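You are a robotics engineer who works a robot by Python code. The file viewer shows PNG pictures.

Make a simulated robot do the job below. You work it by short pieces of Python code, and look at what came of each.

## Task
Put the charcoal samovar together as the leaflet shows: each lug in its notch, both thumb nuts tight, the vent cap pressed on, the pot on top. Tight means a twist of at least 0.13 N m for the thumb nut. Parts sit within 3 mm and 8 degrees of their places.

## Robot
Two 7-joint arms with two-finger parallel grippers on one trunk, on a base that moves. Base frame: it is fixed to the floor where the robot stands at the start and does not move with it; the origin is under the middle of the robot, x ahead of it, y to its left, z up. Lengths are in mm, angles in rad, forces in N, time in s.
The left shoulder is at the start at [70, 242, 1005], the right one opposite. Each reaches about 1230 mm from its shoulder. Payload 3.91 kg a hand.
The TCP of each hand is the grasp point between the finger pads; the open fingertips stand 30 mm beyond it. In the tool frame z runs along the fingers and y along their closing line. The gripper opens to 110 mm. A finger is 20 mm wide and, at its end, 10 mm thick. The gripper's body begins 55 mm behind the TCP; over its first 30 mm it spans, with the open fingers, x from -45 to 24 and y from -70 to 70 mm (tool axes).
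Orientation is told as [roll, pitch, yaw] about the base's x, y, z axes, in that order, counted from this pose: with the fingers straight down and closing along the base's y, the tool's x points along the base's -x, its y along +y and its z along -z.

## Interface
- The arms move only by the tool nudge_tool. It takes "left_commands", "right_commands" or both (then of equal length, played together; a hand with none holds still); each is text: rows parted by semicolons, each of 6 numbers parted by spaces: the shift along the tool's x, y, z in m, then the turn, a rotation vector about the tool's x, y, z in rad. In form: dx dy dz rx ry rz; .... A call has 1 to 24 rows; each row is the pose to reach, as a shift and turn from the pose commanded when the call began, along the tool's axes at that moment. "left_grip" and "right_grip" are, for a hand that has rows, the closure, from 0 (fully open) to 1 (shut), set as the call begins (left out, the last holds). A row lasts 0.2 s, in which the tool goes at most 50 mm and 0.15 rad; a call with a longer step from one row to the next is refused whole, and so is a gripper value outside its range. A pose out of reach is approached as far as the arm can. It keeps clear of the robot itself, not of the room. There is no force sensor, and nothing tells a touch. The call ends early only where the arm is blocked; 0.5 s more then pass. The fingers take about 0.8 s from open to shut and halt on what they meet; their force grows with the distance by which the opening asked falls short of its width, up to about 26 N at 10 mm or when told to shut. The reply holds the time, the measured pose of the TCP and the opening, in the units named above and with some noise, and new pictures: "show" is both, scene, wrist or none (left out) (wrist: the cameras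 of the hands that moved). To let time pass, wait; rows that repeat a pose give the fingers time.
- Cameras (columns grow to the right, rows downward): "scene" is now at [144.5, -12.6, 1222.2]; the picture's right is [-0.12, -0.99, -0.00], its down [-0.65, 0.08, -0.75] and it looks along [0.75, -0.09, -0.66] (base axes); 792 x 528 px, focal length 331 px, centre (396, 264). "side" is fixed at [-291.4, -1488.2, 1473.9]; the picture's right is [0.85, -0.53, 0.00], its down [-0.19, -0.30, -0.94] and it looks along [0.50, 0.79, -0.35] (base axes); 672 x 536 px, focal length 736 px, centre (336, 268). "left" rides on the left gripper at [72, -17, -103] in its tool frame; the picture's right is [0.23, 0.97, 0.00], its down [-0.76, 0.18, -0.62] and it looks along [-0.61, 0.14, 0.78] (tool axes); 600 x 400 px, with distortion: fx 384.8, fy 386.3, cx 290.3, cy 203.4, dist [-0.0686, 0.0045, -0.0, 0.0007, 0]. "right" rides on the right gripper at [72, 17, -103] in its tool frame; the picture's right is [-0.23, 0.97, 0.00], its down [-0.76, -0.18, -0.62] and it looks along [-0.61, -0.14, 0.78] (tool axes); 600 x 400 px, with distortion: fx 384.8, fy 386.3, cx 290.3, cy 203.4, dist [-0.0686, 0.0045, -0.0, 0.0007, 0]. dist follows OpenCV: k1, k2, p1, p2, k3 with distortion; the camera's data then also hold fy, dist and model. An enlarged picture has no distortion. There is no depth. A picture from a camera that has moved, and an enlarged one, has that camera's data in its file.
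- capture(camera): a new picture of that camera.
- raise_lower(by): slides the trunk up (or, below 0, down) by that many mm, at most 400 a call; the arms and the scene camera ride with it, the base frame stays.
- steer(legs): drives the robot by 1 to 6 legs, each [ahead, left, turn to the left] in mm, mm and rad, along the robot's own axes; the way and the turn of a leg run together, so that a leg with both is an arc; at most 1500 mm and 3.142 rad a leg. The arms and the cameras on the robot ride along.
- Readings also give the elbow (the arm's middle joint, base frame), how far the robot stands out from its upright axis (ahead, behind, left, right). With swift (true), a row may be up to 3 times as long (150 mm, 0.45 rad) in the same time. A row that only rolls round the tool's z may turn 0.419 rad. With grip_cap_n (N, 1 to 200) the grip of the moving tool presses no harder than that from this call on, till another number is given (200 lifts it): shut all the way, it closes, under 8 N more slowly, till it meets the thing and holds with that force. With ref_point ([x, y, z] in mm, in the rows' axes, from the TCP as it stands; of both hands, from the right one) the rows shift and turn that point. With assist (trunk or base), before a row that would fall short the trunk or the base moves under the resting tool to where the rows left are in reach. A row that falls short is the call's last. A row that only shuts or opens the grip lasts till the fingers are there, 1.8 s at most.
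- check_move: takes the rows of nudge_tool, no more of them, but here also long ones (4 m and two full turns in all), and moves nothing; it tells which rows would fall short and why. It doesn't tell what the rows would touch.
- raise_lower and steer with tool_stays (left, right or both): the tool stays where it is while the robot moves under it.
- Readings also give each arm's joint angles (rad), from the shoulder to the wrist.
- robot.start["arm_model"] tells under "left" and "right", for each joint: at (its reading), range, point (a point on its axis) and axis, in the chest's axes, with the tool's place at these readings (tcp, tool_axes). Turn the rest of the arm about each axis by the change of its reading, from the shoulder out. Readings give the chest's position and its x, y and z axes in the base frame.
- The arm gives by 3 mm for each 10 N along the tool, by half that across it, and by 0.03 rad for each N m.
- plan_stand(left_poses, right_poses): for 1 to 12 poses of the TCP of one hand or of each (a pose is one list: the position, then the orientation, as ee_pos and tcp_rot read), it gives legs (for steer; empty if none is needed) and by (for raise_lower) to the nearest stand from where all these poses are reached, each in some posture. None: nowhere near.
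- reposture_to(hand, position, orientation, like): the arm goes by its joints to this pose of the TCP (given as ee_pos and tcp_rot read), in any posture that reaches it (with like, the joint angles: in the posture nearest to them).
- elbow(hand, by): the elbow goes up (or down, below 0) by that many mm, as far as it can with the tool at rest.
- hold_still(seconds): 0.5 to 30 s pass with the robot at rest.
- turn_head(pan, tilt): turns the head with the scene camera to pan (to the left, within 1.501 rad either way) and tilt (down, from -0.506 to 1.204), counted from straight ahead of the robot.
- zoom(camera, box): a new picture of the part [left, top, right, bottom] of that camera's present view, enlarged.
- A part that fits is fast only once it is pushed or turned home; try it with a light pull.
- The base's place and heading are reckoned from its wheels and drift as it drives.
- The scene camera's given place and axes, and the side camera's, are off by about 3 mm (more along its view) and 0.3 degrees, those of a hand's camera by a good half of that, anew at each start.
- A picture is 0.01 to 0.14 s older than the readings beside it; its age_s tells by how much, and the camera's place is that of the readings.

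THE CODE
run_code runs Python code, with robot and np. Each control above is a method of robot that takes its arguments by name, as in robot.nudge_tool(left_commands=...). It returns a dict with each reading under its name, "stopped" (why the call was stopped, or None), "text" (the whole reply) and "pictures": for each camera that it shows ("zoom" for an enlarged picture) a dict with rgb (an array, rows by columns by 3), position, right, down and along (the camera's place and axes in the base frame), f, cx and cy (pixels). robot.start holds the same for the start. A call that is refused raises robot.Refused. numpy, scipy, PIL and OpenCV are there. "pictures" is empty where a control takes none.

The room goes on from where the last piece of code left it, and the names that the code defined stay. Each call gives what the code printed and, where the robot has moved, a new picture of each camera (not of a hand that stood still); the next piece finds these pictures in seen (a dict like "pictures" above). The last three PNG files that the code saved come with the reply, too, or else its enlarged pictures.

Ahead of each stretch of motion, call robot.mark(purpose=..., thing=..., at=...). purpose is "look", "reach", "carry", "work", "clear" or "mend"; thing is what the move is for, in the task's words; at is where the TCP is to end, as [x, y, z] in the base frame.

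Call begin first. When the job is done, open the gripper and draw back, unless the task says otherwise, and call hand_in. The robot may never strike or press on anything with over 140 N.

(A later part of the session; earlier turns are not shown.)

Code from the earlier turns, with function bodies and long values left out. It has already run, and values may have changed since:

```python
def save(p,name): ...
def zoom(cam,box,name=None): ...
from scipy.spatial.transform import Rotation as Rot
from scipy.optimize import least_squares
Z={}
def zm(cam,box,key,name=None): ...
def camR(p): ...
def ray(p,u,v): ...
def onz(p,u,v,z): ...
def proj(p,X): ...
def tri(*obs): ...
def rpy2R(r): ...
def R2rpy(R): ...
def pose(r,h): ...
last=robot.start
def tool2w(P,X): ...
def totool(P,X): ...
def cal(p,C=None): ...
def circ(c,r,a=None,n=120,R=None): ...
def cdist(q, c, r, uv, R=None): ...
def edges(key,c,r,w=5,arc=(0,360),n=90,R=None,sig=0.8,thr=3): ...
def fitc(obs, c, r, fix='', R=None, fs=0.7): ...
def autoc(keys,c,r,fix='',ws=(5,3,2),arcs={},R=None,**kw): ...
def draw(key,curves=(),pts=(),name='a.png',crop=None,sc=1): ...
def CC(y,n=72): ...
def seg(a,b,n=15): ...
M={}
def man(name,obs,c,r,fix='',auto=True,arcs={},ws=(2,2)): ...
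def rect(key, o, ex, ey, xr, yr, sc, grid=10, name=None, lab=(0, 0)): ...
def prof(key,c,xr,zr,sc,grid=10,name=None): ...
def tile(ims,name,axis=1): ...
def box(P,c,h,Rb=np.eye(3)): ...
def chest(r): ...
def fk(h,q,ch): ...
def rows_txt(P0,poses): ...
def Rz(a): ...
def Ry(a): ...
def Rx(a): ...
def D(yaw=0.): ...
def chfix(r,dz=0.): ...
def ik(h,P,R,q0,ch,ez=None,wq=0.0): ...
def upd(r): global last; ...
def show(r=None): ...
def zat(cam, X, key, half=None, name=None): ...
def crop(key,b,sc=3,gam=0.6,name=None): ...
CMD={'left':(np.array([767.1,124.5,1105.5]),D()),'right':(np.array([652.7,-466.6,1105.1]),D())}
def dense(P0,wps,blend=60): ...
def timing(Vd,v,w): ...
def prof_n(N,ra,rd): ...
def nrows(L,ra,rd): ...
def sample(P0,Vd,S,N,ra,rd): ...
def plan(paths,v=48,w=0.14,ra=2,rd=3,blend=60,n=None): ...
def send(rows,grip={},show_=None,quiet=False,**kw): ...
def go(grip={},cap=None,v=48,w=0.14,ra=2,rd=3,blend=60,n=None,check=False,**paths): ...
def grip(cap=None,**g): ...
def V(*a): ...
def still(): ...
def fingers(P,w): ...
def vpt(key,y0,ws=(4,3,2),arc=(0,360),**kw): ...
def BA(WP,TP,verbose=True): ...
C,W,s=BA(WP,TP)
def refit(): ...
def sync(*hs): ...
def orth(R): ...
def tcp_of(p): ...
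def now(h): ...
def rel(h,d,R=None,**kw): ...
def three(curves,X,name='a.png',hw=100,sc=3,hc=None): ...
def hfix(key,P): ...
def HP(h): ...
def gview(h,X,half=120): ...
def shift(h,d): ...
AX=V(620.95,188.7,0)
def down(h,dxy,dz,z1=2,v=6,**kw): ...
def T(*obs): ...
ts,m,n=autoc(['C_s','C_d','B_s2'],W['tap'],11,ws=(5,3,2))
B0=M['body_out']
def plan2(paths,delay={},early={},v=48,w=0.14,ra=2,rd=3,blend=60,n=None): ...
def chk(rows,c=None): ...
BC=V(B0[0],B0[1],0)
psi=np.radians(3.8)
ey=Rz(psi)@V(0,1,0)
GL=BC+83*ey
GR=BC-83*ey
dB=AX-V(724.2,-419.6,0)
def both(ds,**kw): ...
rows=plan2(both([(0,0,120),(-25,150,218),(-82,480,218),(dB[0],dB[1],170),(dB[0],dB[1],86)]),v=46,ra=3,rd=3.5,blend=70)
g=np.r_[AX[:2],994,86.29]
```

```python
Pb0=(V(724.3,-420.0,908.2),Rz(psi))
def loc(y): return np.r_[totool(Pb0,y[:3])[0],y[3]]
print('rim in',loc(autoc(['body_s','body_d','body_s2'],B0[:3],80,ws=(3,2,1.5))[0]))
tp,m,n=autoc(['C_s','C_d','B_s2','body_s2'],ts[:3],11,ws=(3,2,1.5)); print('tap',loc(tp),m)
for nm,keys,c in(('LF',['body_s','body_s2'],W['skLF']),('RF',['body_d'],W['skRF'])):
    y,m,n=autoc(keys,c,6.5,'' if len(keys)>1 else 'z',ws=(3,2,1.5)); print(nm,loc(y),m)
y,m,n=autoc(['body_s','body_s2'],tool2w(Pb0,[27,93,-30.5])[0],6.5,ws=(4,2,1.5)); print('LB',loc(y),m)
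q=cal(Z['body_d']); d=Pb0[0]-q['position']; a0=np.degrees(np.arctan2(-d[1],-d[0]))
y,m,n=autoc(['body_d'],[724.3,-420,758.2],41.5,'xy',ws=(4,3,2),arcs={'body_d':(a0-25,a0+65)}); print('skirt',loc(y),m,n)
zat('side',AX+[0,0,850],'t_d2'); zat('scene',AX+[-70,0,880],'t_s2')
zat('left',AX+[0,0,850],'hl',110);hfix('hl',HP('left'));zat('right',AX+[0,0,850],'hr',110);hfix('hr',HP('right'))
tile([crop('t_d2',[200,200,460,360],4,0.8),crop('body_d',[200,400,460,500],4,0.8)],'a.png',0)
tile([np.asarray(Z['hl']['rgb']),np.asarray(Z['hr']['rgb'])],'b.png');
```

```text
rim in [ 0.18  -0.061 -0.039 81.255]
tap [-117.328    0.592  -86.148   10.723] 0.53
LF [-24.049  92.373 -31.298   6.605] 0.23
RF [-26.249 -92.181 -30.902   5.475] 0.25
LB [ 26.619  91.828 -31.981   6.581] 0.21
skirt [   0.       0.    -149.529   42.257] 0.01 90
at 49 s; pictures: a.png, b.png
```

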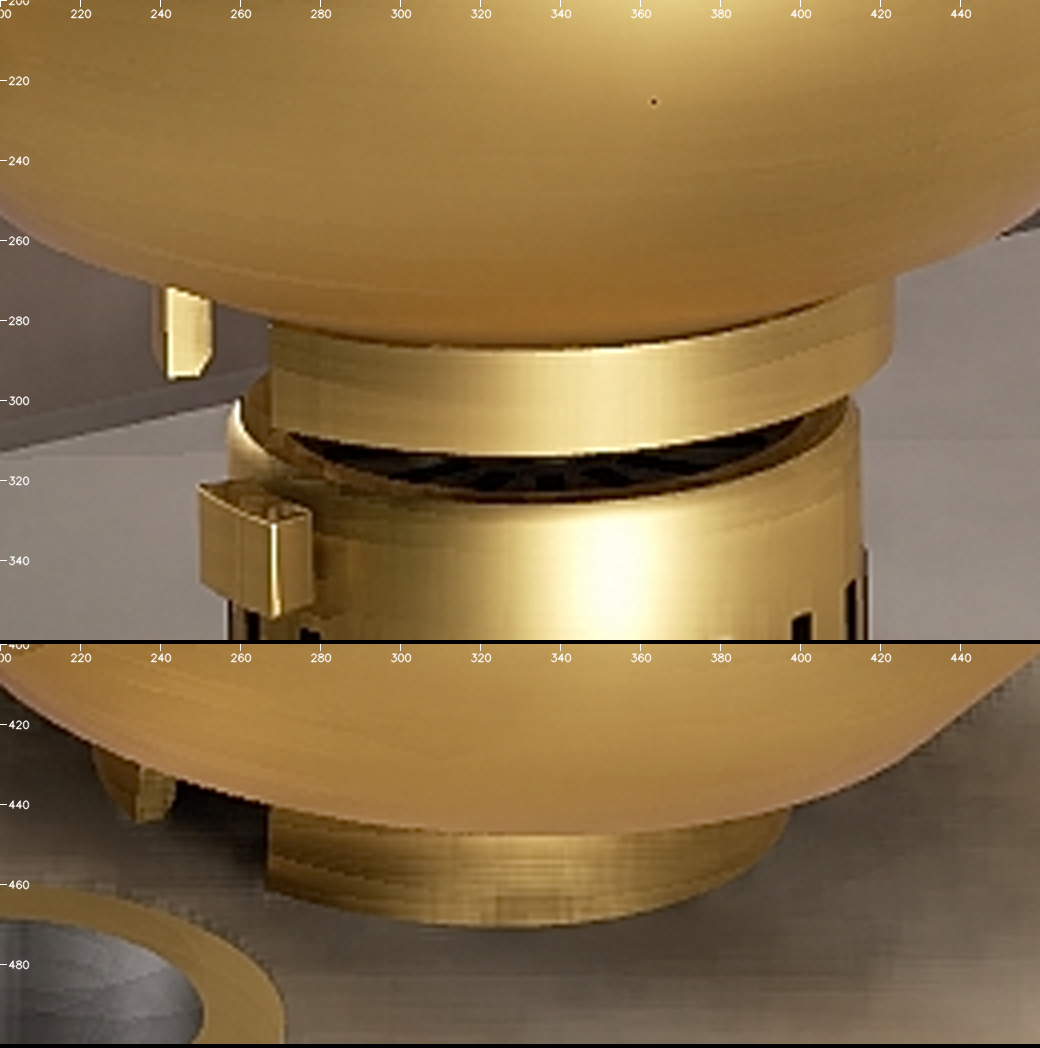

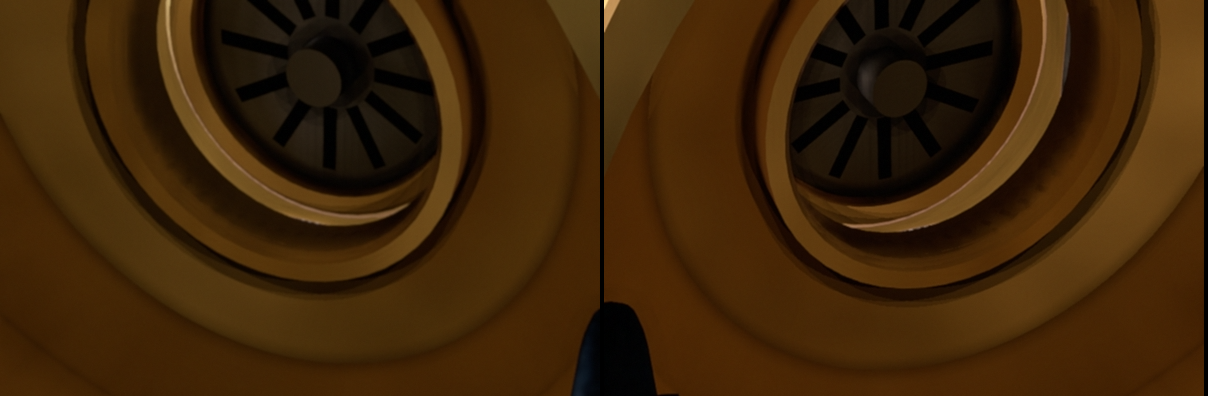

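```python
def facing(key,c,lo,hi,yaw=0):
    d=cal(Z[key])['position']-np.array(c); a=np.degrees(np.arctan2(d[1],d[0])-yaw); return (a+lo,a+hi)
def rigid(P,feats,ws=(5,3,2),rot=True,prior=None,sig=0.8,thr=3):
    # feats: (key, local centre, r, arc, n)
    x=np.zeros(6)
    mk=lambda x:(P[0]+x[:3],Rot.from_rotvec(x[3:]/100).as_matrix()@P[1])
    for w in ws:
        Q=mk(x); obs=[(cal(Z[k]),np.array(c,float),r,edges(k,tool2w(Q,c)[0],r,w,arc,n,R=Q[1],sig=sig,thr=thr)) for k,c,r,arc,n in feats]
        def res(x,split=False):
            Q=mk(x); o=[cdist(q,tool2w(Q,c)[0],r,uv,Q[1]) if len(uv) else np.zeros(0) for q,c,r,uv in obs]
            if split: return o
            return np.concatenate(o+[x[3:]*(np.array(prior) if prior is not None else 0.02)])
        x=least_squares(res,x,loss='cauchy',f_scale=0.6).x
    print('med res',[(round(float(np.median(np.abs(o))),2),len(o)) for o in res(x,True) if len(o)])
    return mk(x),x[3:]/100
def bodyfeats(ks,kd,ks2=None,kd2=None):
    F=[(ks,[0,0,0],86.29,(0,360),160),(kd,[0,0,0],86.29,(0,360),160),(ks,[0,0,0],81.25,(0,360),100),(ks2 or ks,[-117.33,0,-86.15],10.9,(0,360),60),(kd,[-117.33,0,-86.15],10.9,(0,360),40)]
    if kd2: F.append((kd2,[0,0,-149.53],42.25,facing(kd2,AX,-40,80,psi),80))
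    return F
Pb,rv=rigid((V(621,190.7,993),Ry(-0.012)@Rz(psi)),bodyfeats('t_s','t_d','t_s2','t_d2'))
def rep(Pb):
    print('rim',Pb[0],'skirt',tool2w(Pb,[0,0,-149.5])[0],'tilt/yaw',Rot.from_matrix(Pb[1]@Rz(-psi)).as_rotvec().round(4))
rep(Pb)
def BM(P): return [circ(tool2w(P,c)[0],r,R=P[1],n=n) for c,r,n in(([0,0,0],86.29,150),([0,0,0],81.25,150),([-117.33,0,-86.15],10.9,30),([0,0,-149.53],42.25,80),([-25.5,92,-31.2],6.6,20),([-25.5,-92,-31.2],6.6,20),([25.5,-92,-31.2],6.6,20))]
draw('t_s',BM(Pb),name='a.png',sc=1.5);draw('t_d',BM(Pb),name='b.png',sc=1.5);
```

```text
med res [(0.24, 90), (0.49, 74), (0.25, 59), (0.56, 59), (0.77, 32), (0.25, 80)]
rim [621.061 190.698 992.395] skirt [619.363 190.544 842.905] tilt/yaw [-0.001  0.011  0.005]
at 49 s; pictures: a.png, b.png
```

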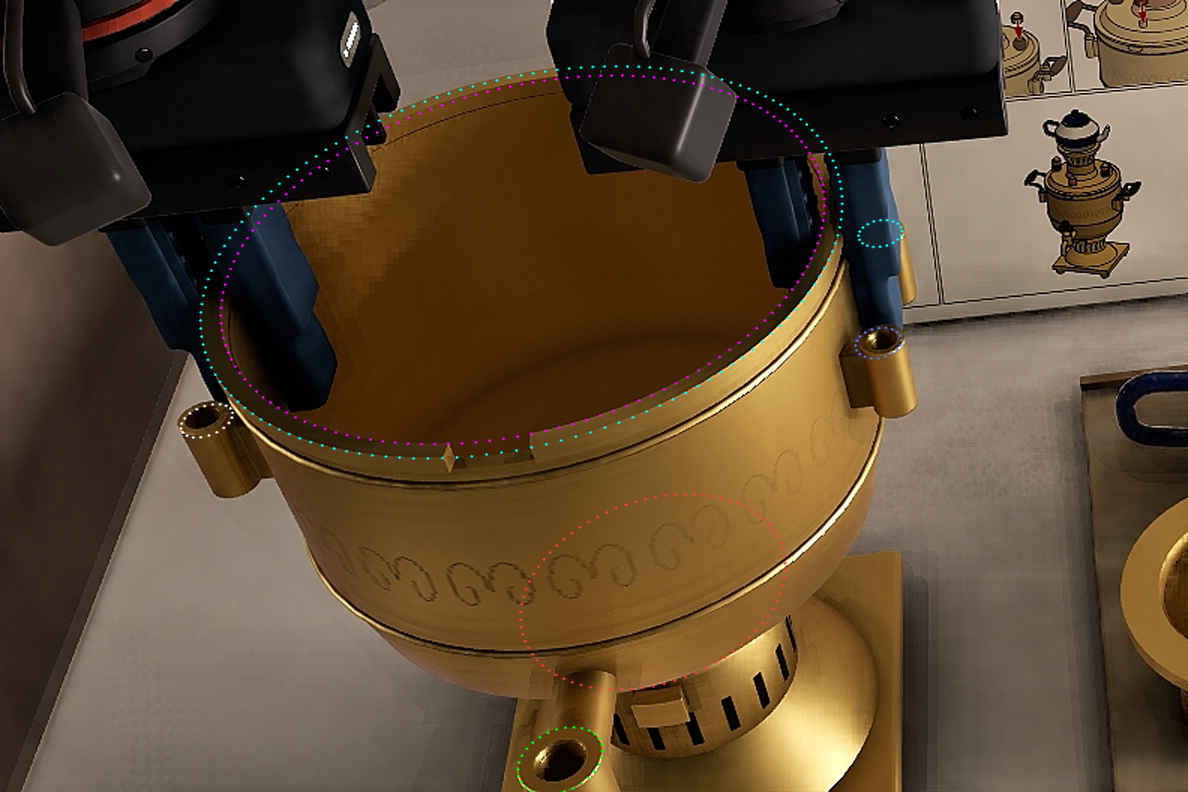

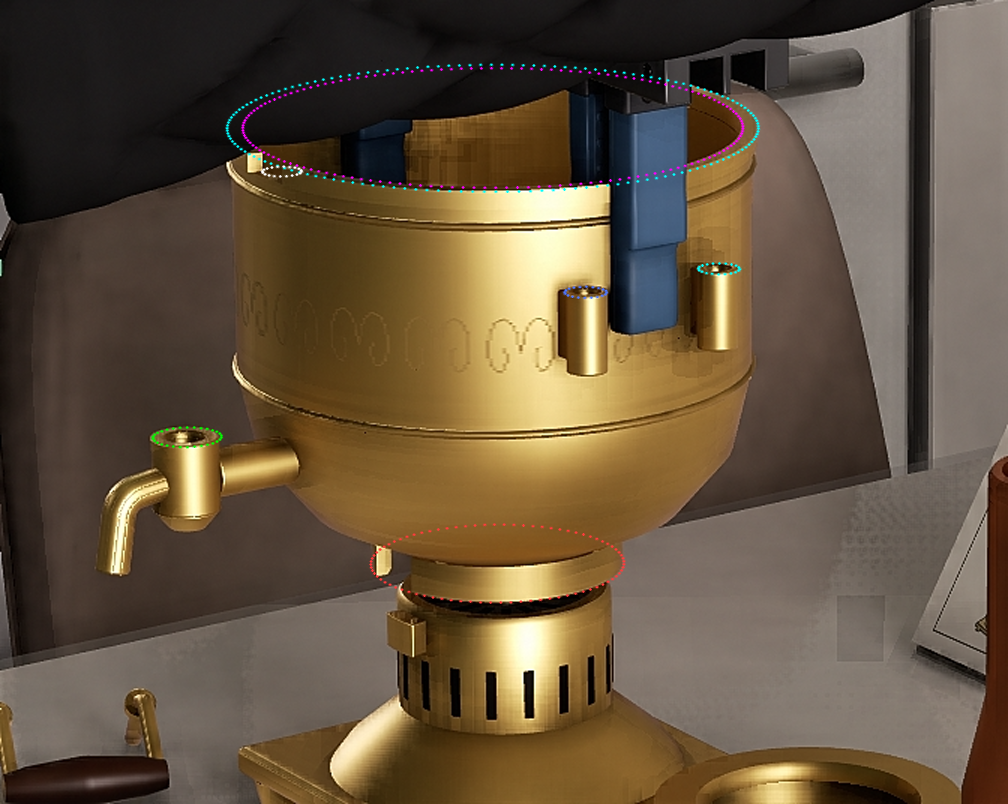

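```python
def xf(P,piv,rv,d):
    R=Rot.from_rotvec(rv).as_matrix(); return (np.array(piv)+R@(P[0]-piv)+np.array(d,float),R@P[1])
go(**{h:[xf(CMD[h],Pb[0],[0.001,-0.011,-0.002],[-0.1,-2.0,-5.5])] for h in('left','right')},v=4)
def bodyfit(P0):
    zat('scene',AX+[0,0,P0[0][2]-62],'t_s',95);zat('side',AX+[0,0,P0[0][2]-90],'t_d',62);zat('side',AX+[0,0,850],'t_d2'); zat('scene',AX+[-70,0,880],'t_s2')
    Pb,rv=rigid(P0,bodyfeats('t_s','t_d','t_s2','t_d2')); rep(Pb); return Pb
Pb=bodyfit((AX+[0,0,987],Rz(psi)))
crop('t_d2',[200,200,460,380],4,0.8,'a.png');
```

```text
left rows 4 pos [613.8 270.3 969.2] err [-2.   1.1 -4.3] rot err [-0.003 -0.001  0.01 ] w 6.4 q [ 1.48  1.08 -1.44  2.22 -1.6   1.62 -1.94] el [353.4, 701.0, 1138.3]
right rows 4 pos [624.3 106.6 967.3] err [-2.1  3.1 -6.2] rot err [ 0.003  0.003 -0.003] w 6.8 q [ 1.75  0.35 -1.74  1.96  1.66 -1.4   1.53] el [586.8, -392.9, 1244.2]
med res [(0.26, 96), (0.27, 77), (0.26, 65), (0.53, 58), (0.49, 34), (0.3, 64)]
rim [620.968 188.362 986.551] skirt [621.046 188.725 837.052] tilt/yaw [ 0.002 -0.001  0.003]
at 50 s; pictures: scene, right, left, side, a.png
```

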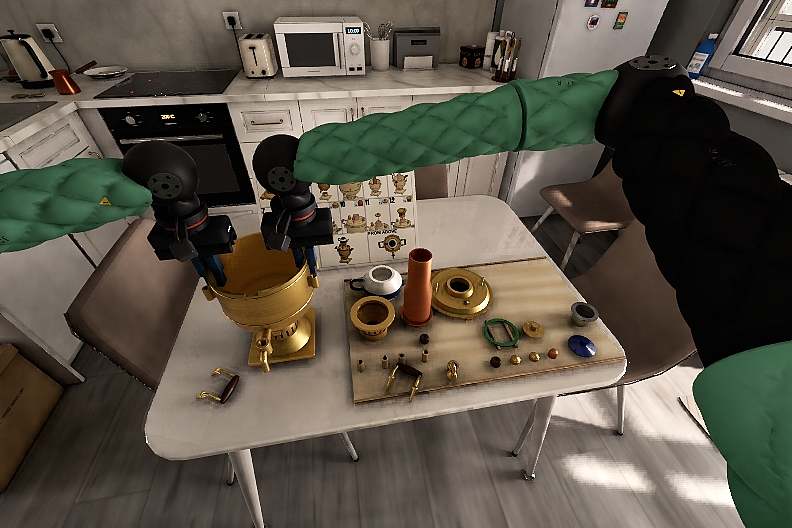

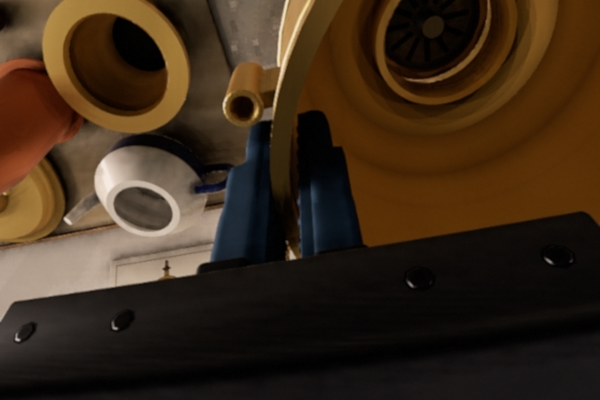

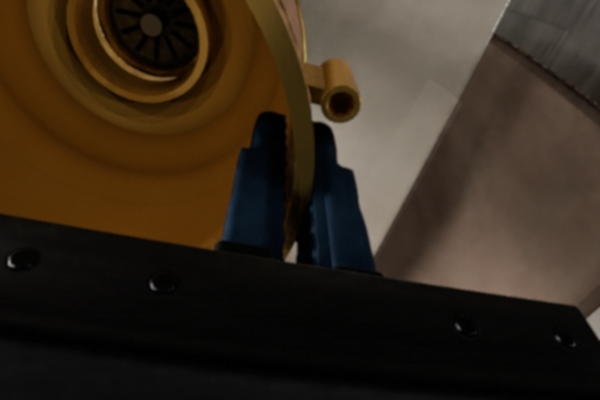

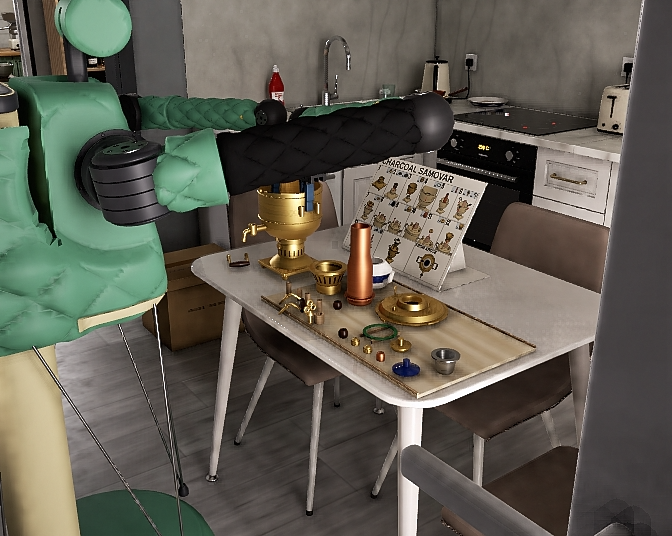

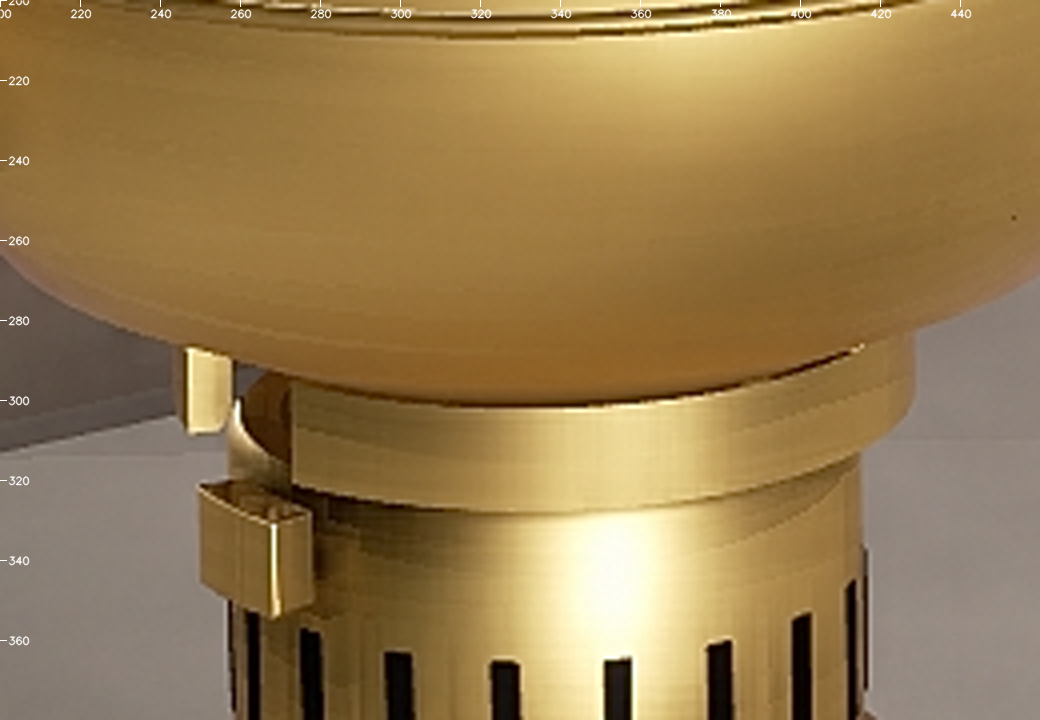

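```python
go(**both([(0,0,-18)]),v=5)
Pb=bodyfit((AX+[0,0,970],Rz(psi)))
crop('t_d2',[200,230,460,410],4,0.8,'a.png');
```

```text
left rows 6 pos [614.  269.4 956.2] err [-1.8  0.2  0.7] rot err [-0.007 -0.002  0.008] w 6.4 q [ 1.48  1.08 -1.47  2.22 -1.61  1.6  -1.94] el [357.3, 704.0, 1133.9]
right rows 6 pos [624.2 105.2 955.9] err [-2.2  1.7  0.4] rot err [ 0.003  0.    -0.005] w 6.8 q [ 1.74  0.35 -1.75  1.96  1.65 -1.39  1.53] el [585.9, -388.3, 1232.5]
med res [(0.88, 46), (0.26, 76), (0.94, 45), (0.33, 18), (0.63, 25), (0.47, 46)]
rim [621.453 190.038 968.205] skirt [621.531 190.541 818.706] tilt/yaw [ 0.003 -0.001  0.001]
at 51 s; pictures: scene, right, left, side, a.png
```

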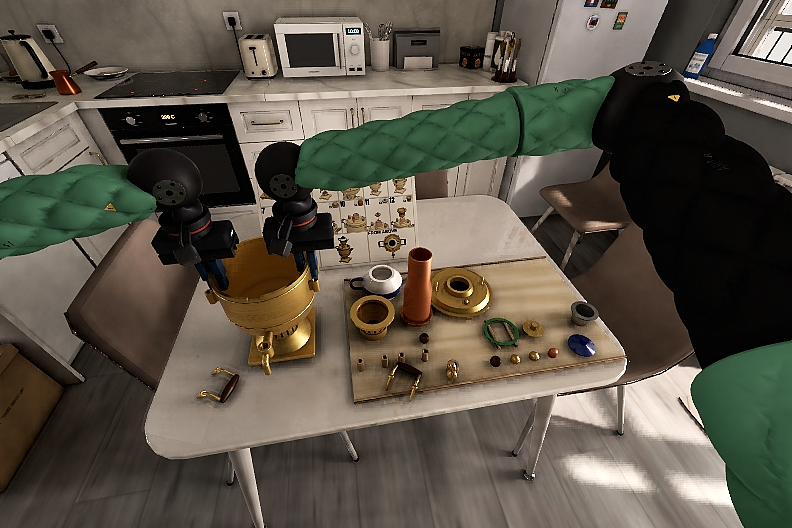

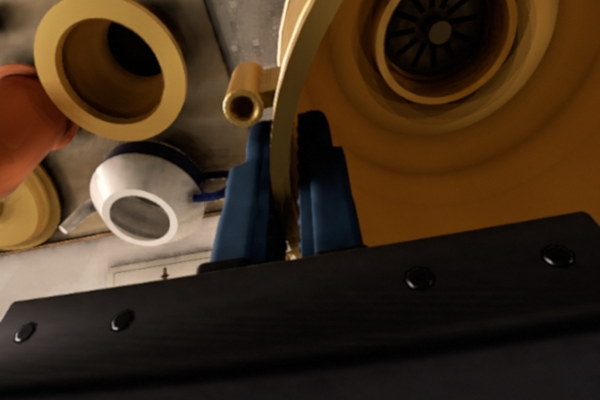

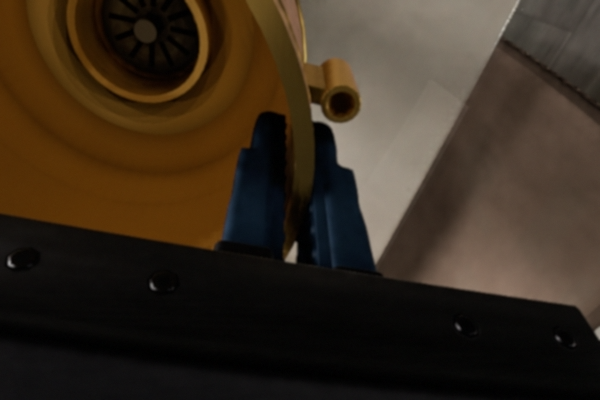

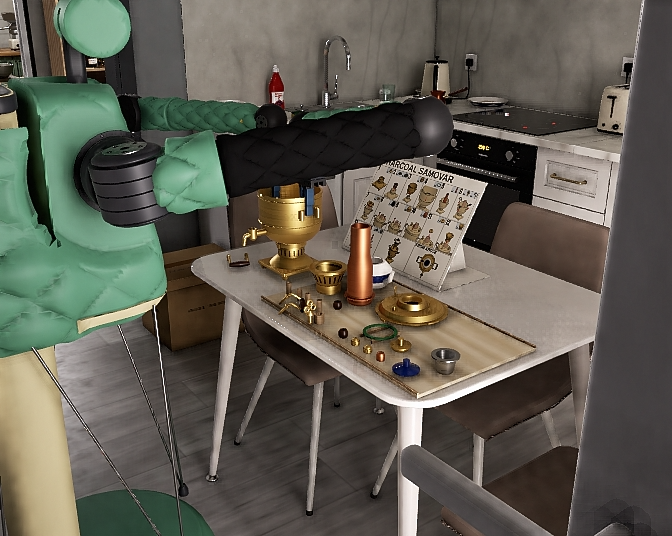

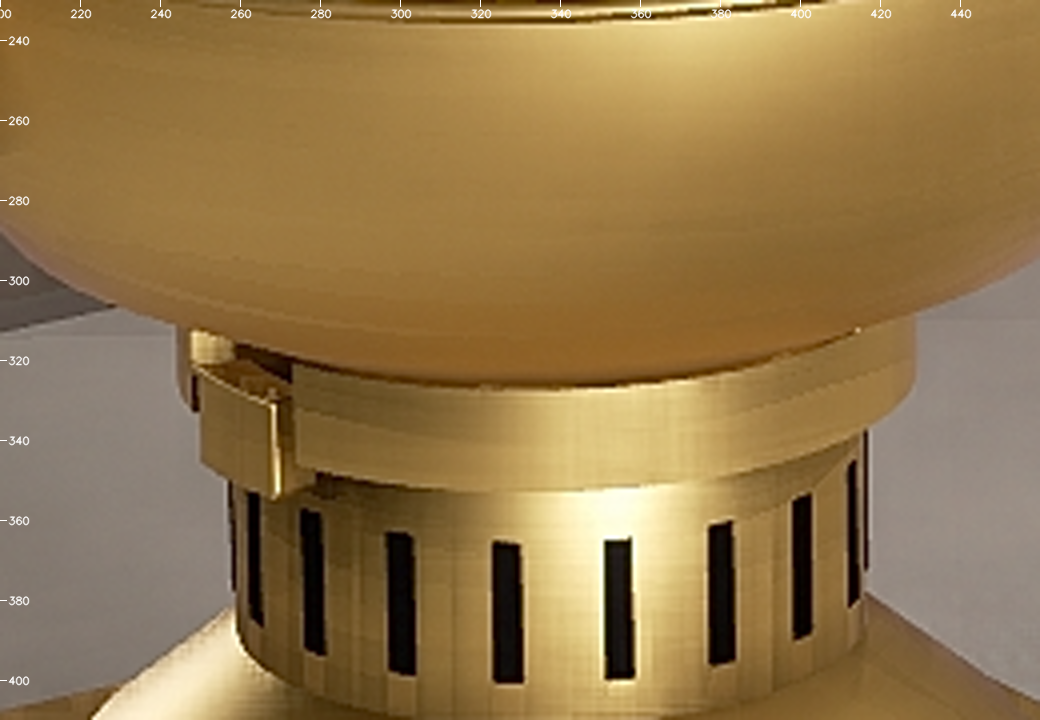

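```python
zat('left',AX+[0,0,850],'hl',110);zat('right',AX+[0,0,850],'hr',110)
for k,h in(('hl','left'),('hr','right')): hfix(k,(CMD[h][0]+[-0.3,0,5.5],CMD[h][1]))
so,m,n=autoc(['hl','hr'],AX+[0,0,853.5],37,ws=(12,6,3),thr=1); print('socket outer',so,m,n)
si,m,n=autoc(['hl','hr'],so[:3],31.7,ws=(6,3,2),thr=1); print('socket inner',si,m,n)
tile([draw('hl',[CC(so),CC(si)],name=None),draw('hr',[CC(so),CC(si)],name=None)],'a.png')
robot.mark(purpose='clear',thing='body',at=list(AX-83*ey+[0,0,1030]))
rows=plan2(both([(0,0,4)]),v=5); send(rows,{'left':26,'right':26})
print(last['left_gripper_width'],last['right_gripper_width'])
```

```text
socket outer [621.881 187.141 854.23   36.914] 0.25 84
socket inner [621.401 187.408 855.319  32.663] 0.25 91
left rows 3 pos [614.4 267.9 957.5] err [-1.4 -1.3 -2. ] rot err [0.001 0.    0.003] w 25.9 q [ 1.48  1.08 -1.47  2.22 -1.61  1.61 -1.94] el [357.0, 704.0, 1134.4]
right rows 3 pos [624.5 101.2 955.6] err [-1.9 -2.3 -3.9] rot err [0.003 0.001 0.005] w 26.1 q [ 1.74  0.35 -1.75  1.96  1.65 -1.4   1.52] el [583.0, -394.7, 1234.8]
25.9 26.1
at 53 s; pictures: scene, right, left, side, a.png
```

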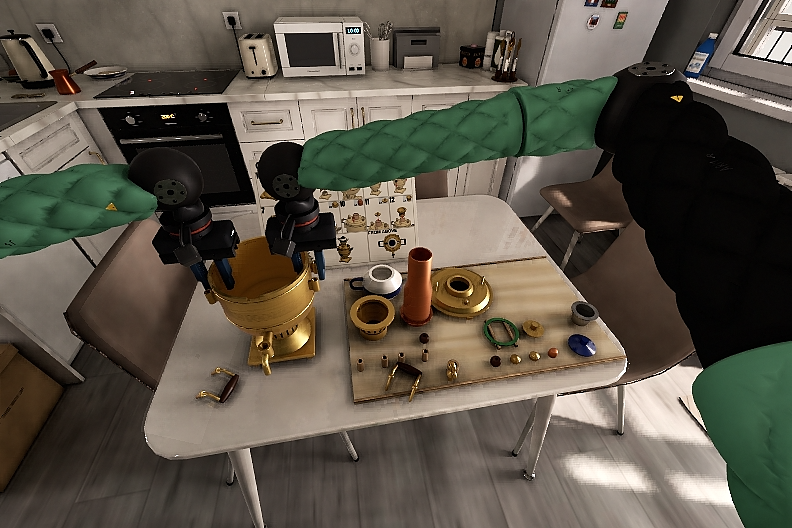

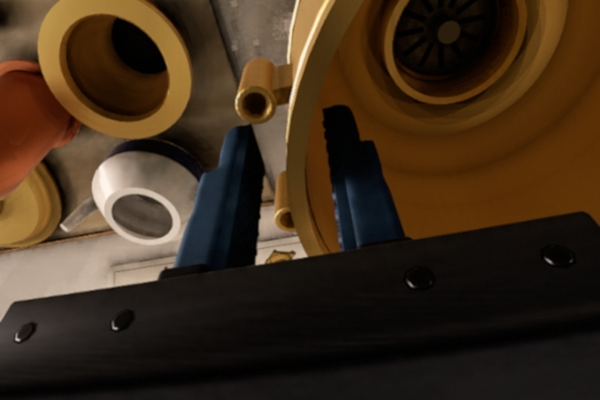

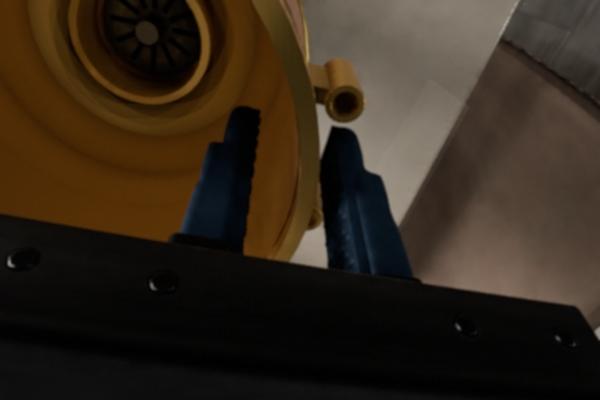

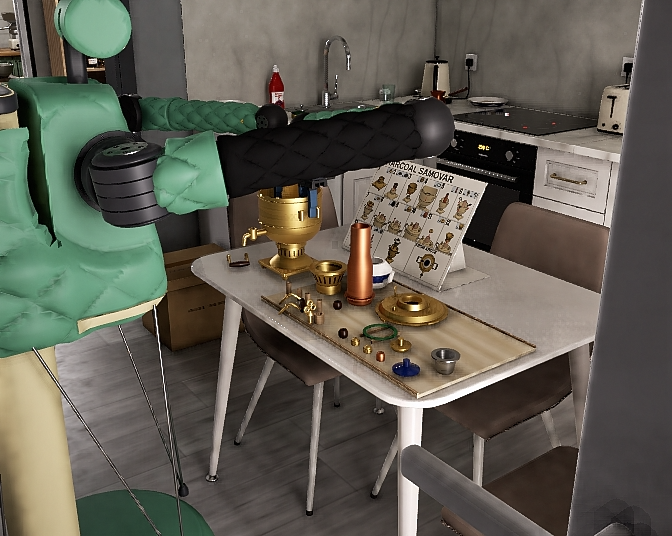

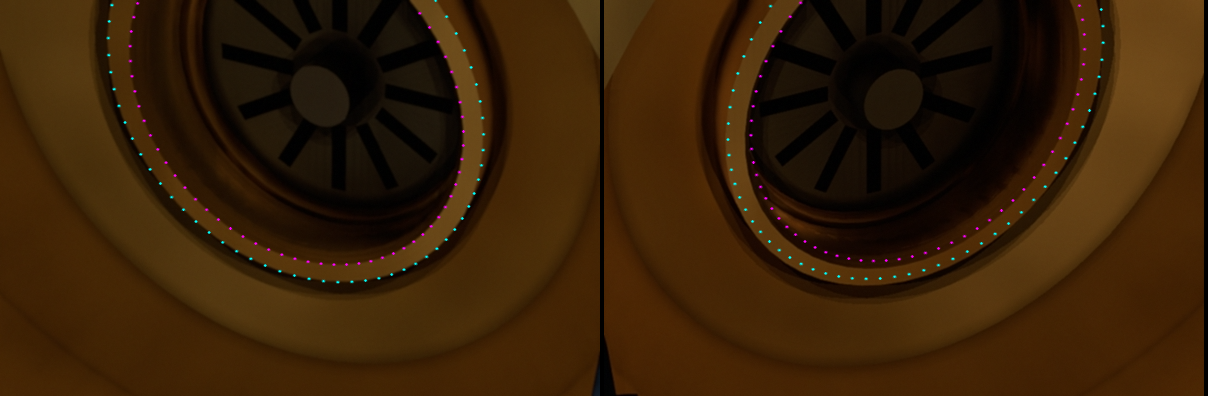

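```python
GK=V(576.55,-294.6,0); yg=np.radians(-35)
cl=CMD['left'][0]; cr=CMD['right'][0]
rows=plan2({'left':[(cl+[0,0,85],D(psi),40),(V(590,430,1040),D(psi))],'right':[(cr+[0,0,85],D(psi),40),(V(575,-200,1020),D(yg*0.7)),(GK+[0,0,900],D(yg)),(GK+[0,0,812],D(yg))]},early={'left':6})
print(chk(rows))
# clear the rim with narrow fingers first, then open on the way
k=3
send({h:rows[h][:k] for h in rows})
robot.mark(purpose='reach',thing='gasket',at=list(GK+[0,0,795]))
print(rows['right'][k-1][0])
send({h:rows[h][k:] for h in rows},{'right':88})
gview('right',GK+[0,0,775],200)
print(autoc(['h'],M['gask_in'][:3],M['gask_in'][3],'zr',ws=(10,4,2),sig=1.2),M['gask_in'])
three([CC(M['gask_in']),CC(M['gask_out']),fingers(HP('right'),last['right_gripper_width'])],GK+[0,0,778],hw=150,sc=2)
```

```text
every row is in reach
left rows 3 pos [ 612.5  276.7 1030.7] err [-1.9 -1.  -2.1] rot err [-0.001  0.001 -0.001] w 25.9 q [ 1.55  1.09 -1.4   2.21 -1.5   1.69 -1.96] el [352.7, 704.6, 1160.9]
right rows 3 pos [ 618.7   68.4 1037. ] err [-1.8  0.  -4.5] rot err [-0.002  0.003  0.002] w 26.1 q [ 1.82  0.42 -1.69  2.    1.76 -1.46  1.55] el [565.6, -430.2, 1279.3]
[ 620.479   68.364 1041.51 ]
left rows 12 pos [ 588.8  428.2 1038.2] err [-1.2 -1.8 -1.8] rot err [ 0.    -0.    -0.001] w 25.9 q [ 1.53  1.36 -1.38  2.18 -1.49  1.7  -2.26] el [214.6, 764.3, 1169.4]
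right rows 12 pos [ 576.5 -294.9  808.8] err [-0.  -0.3 -3.2] rot err [ 0.003 -0.002  0.004] w 88.2 q [ 1.59  1.12 -1.95  2.23  1.34 -1.27  1.75] el [337.8, -717.0, 1156.0]
(array([ 576.811, -294.528,  769.195,   31.169]), 0.51, 57) [ 576.539 -294.633  769.195   31.169]
at 57 s; pictures: scene, right, left, side, a.png
```

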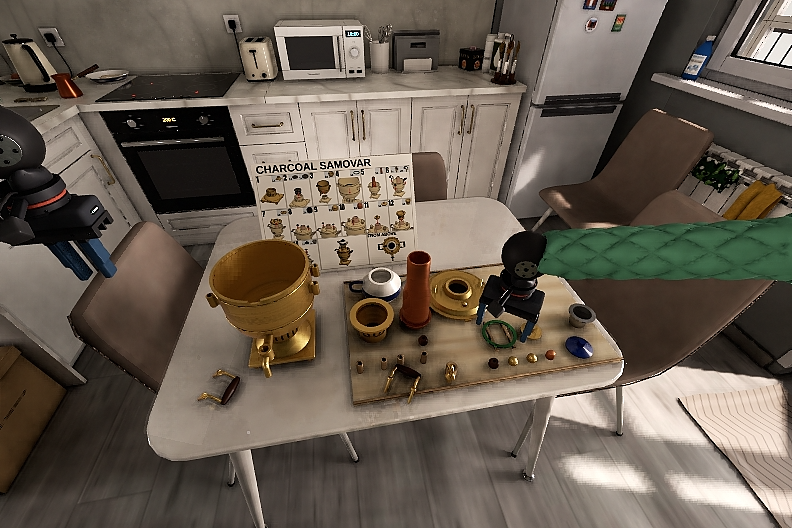

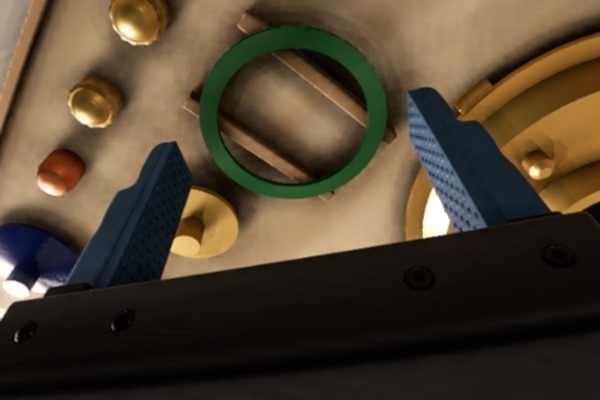

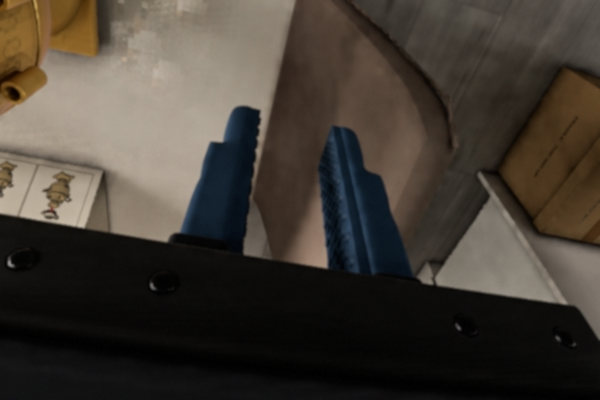

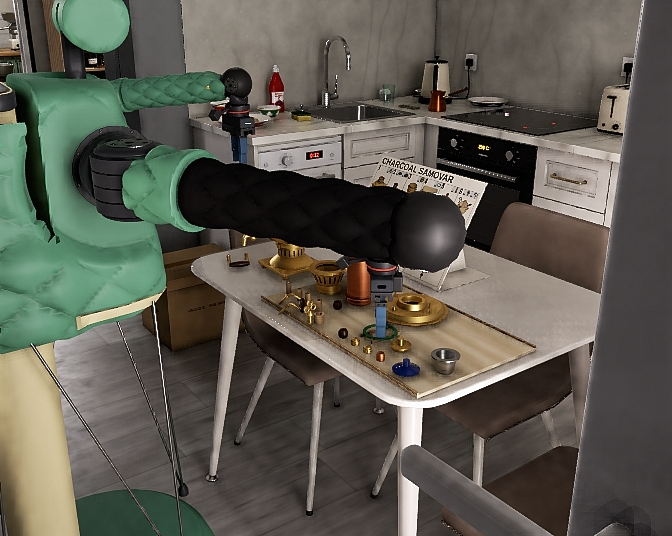

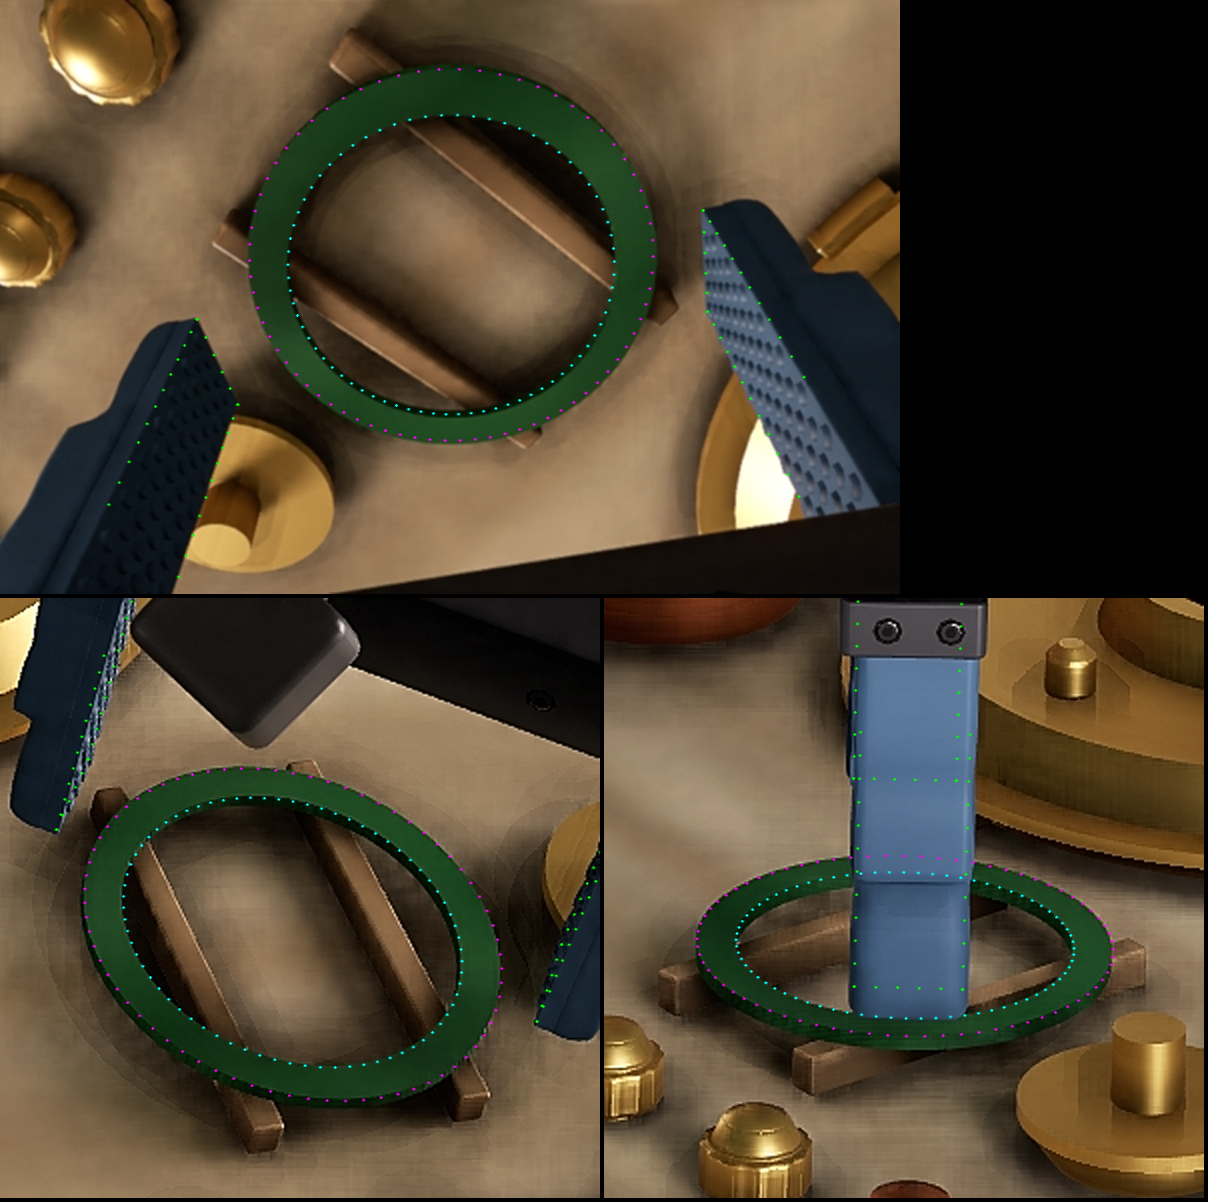

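```python
zat('scene',AX+[0,0,912],'b_s',95); zat('scene',AX+[-70,0,880],'b_s2'); zat('scene',AX+[0,0,970],'b_s3')
Pb,rv=rigid((AX+[0,0,974.5],Rz(psi)),[('b_s3',[0,0,0],86.29,(0,360),200),('b_s3',[0,0,0],81.25,(0,360),200),('b_s2',[-117.33,0,-86.15],10.9,(0,360),60)],prior=[30,30,0.02]); rep(Pb)
go(right=[(GK+[0,0,795.6],D(yg))],v=8)
grip(right=0,cap=15)
gview('right',GK+[0,0,770],200)
three([CC(M['gask_in']),CC(M['gask_out']),fingers(HP('right'),last['right_gripper_width'])],GK+[0,0,772],hw=150,sc=2)
```

```text
med res [(0.02, 191), (0.01, 188), (0.49, 57)]
rim [620.003 187.636 975.671] skirt [620.064 187.666 826.171] tilt/yaw [ 0.    -0.    -0.001]
right rows 5 pos [ 575.6 -294.3  791.6] err [-0.9  0.3 -4. ] rot err [ 0.003 -0.002  0.004] w 88.2 q [ 1.56  1.11 -1.96  2.22  1.31 -1.25  1.75] el [339.6, -715.7, 1147.0]
right rows 1 pos [ 575.8 -294.   791.4] err [-0.8  0.6 -4.2] rot err [ 0.001  0.003 -0.003] w 75.8 q [ 1.56  1.11 -1.96  2.22  1.32 -1.26  1.76] el [339.7, -711.0, 1149.7]
at 60 s; pictures: scene, right, side, a.png
```

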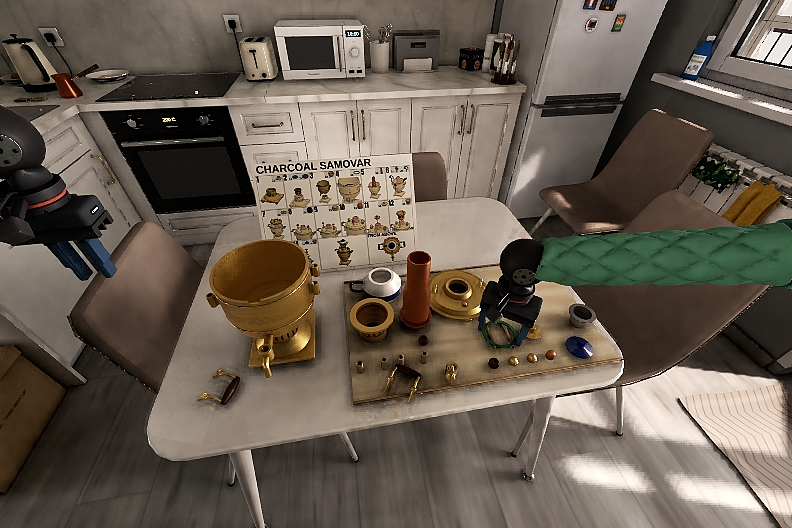

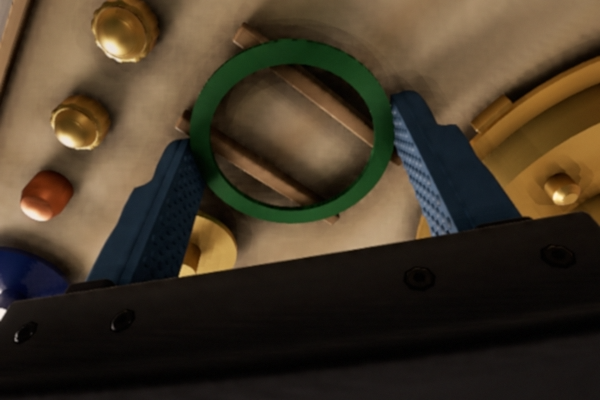

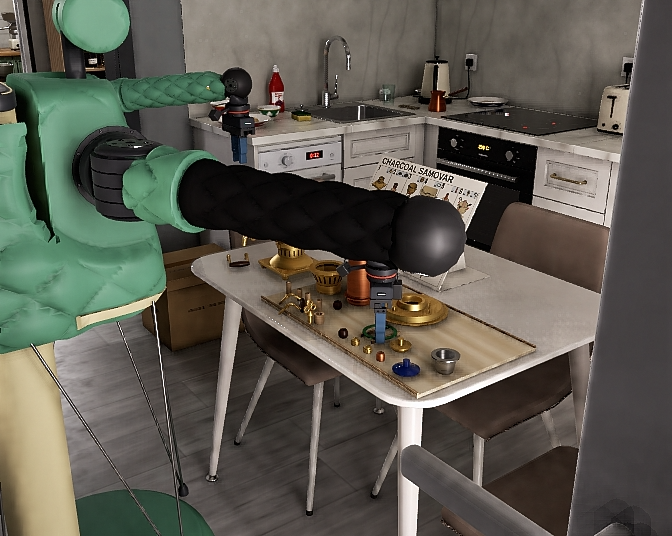

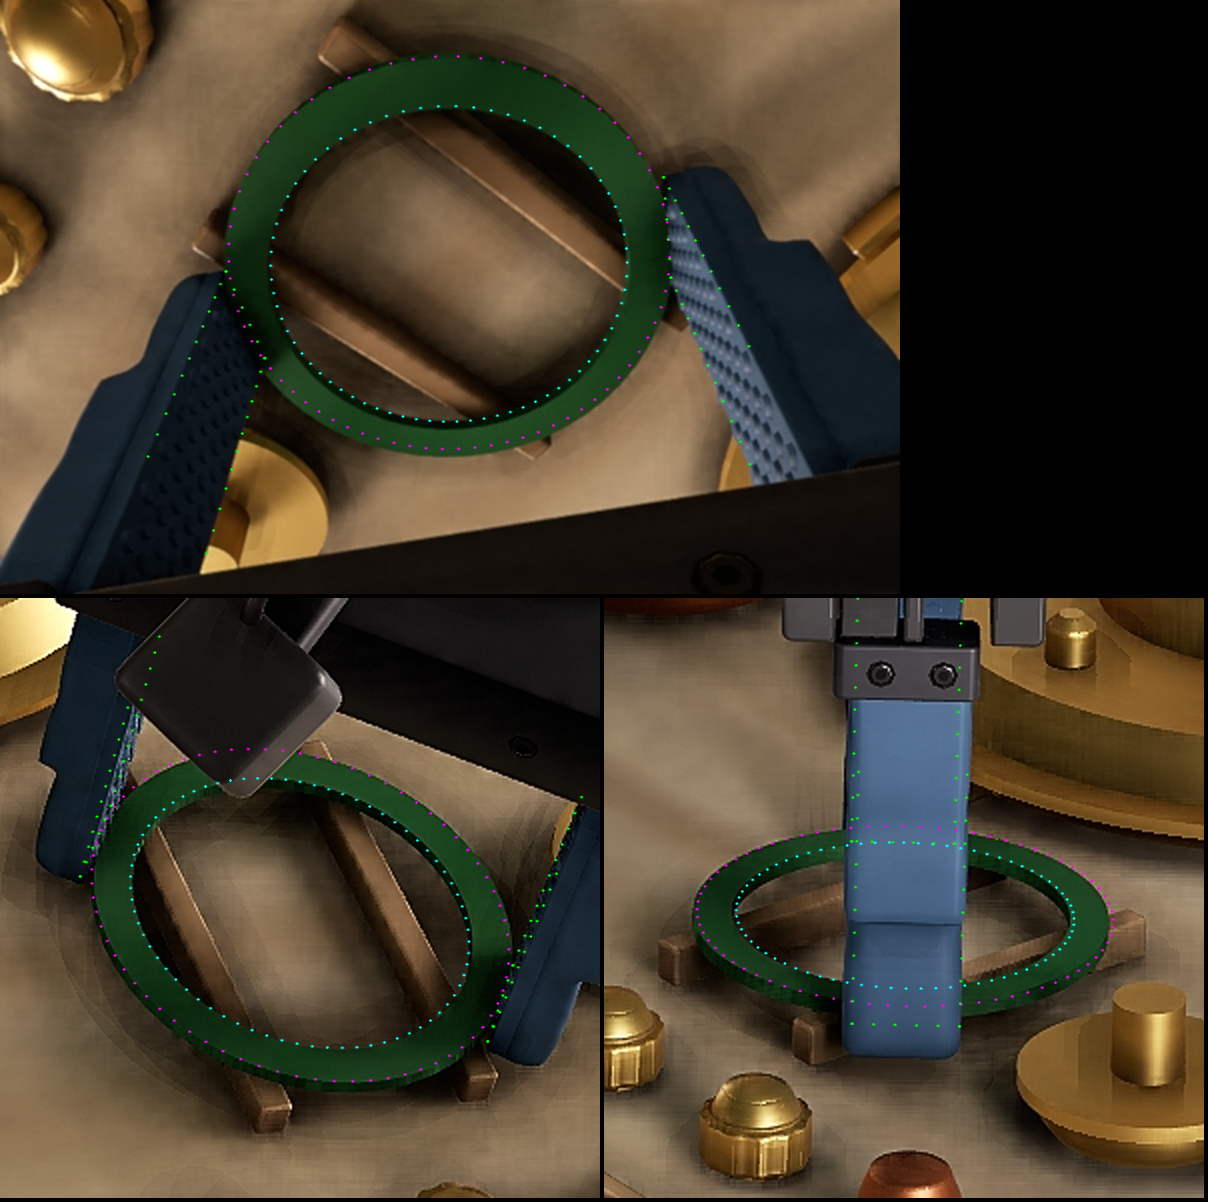

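```python
AB=V(621.0,188.2,0)
robot.mark(purpose='carry',thing='gasket',at=list(AB+[0,0,884]))
go(right=[(GK+[0,0,900],D(yg)),(V(575,-190,1030),D(yg)),(AB+[0,0,1045],D(yg),45),(AB+[0,0,893],D(yg))],check=True,rd=4,blend=70)
gview('right',AB+[0,0,860],170)
P=HP('right')
gk=autoc(['h'],tool2w(P,[0,0,26])[0],31.17,'zr',ws=(10,4,2),sig=1.2,thr=1.5);print('gasket',gk)
po=autoc(['h'],AX+[0,0,844.45],6,'zr',ws=(14,5,2),sig=1.2,thr=1);print('post',po)
zat('scene',AB+[-40,0,990],'t_s',70);zat('side',AB+[-40,0,980],'t_d')
draw('h',[CC(gk[0]),CC(po[0],30),circ(po[0][:3]+[0,-0.5,9.8],32.3)],name='a.png',sc=1.5)
tile([crop('t_s',[100,80,700,480],1.5,0.7),crop('t_d',[130,100,530,400],2,0.7)],'b.png');
```

```text
right rows 19 pos [619.3 186.6 889.5] err [-1.7 -1.6 -3.5] rot err [ 0.002  0.003 -0.002] w 75.3 q [ 1.66  0.18 -1.81  1.84  1.59 -1.33  2.26] el [608.7, -303.6, 1202.4]
gasket (array([621.24 , 188.033, 867.   ,  31.17 ]), 0.76, 34)
post (array([622.035, 189.911, 844.45 ,   6.   ]), 0.25, 90)
at 64 s; pictures: scene, right, side, a.png, b.png
```

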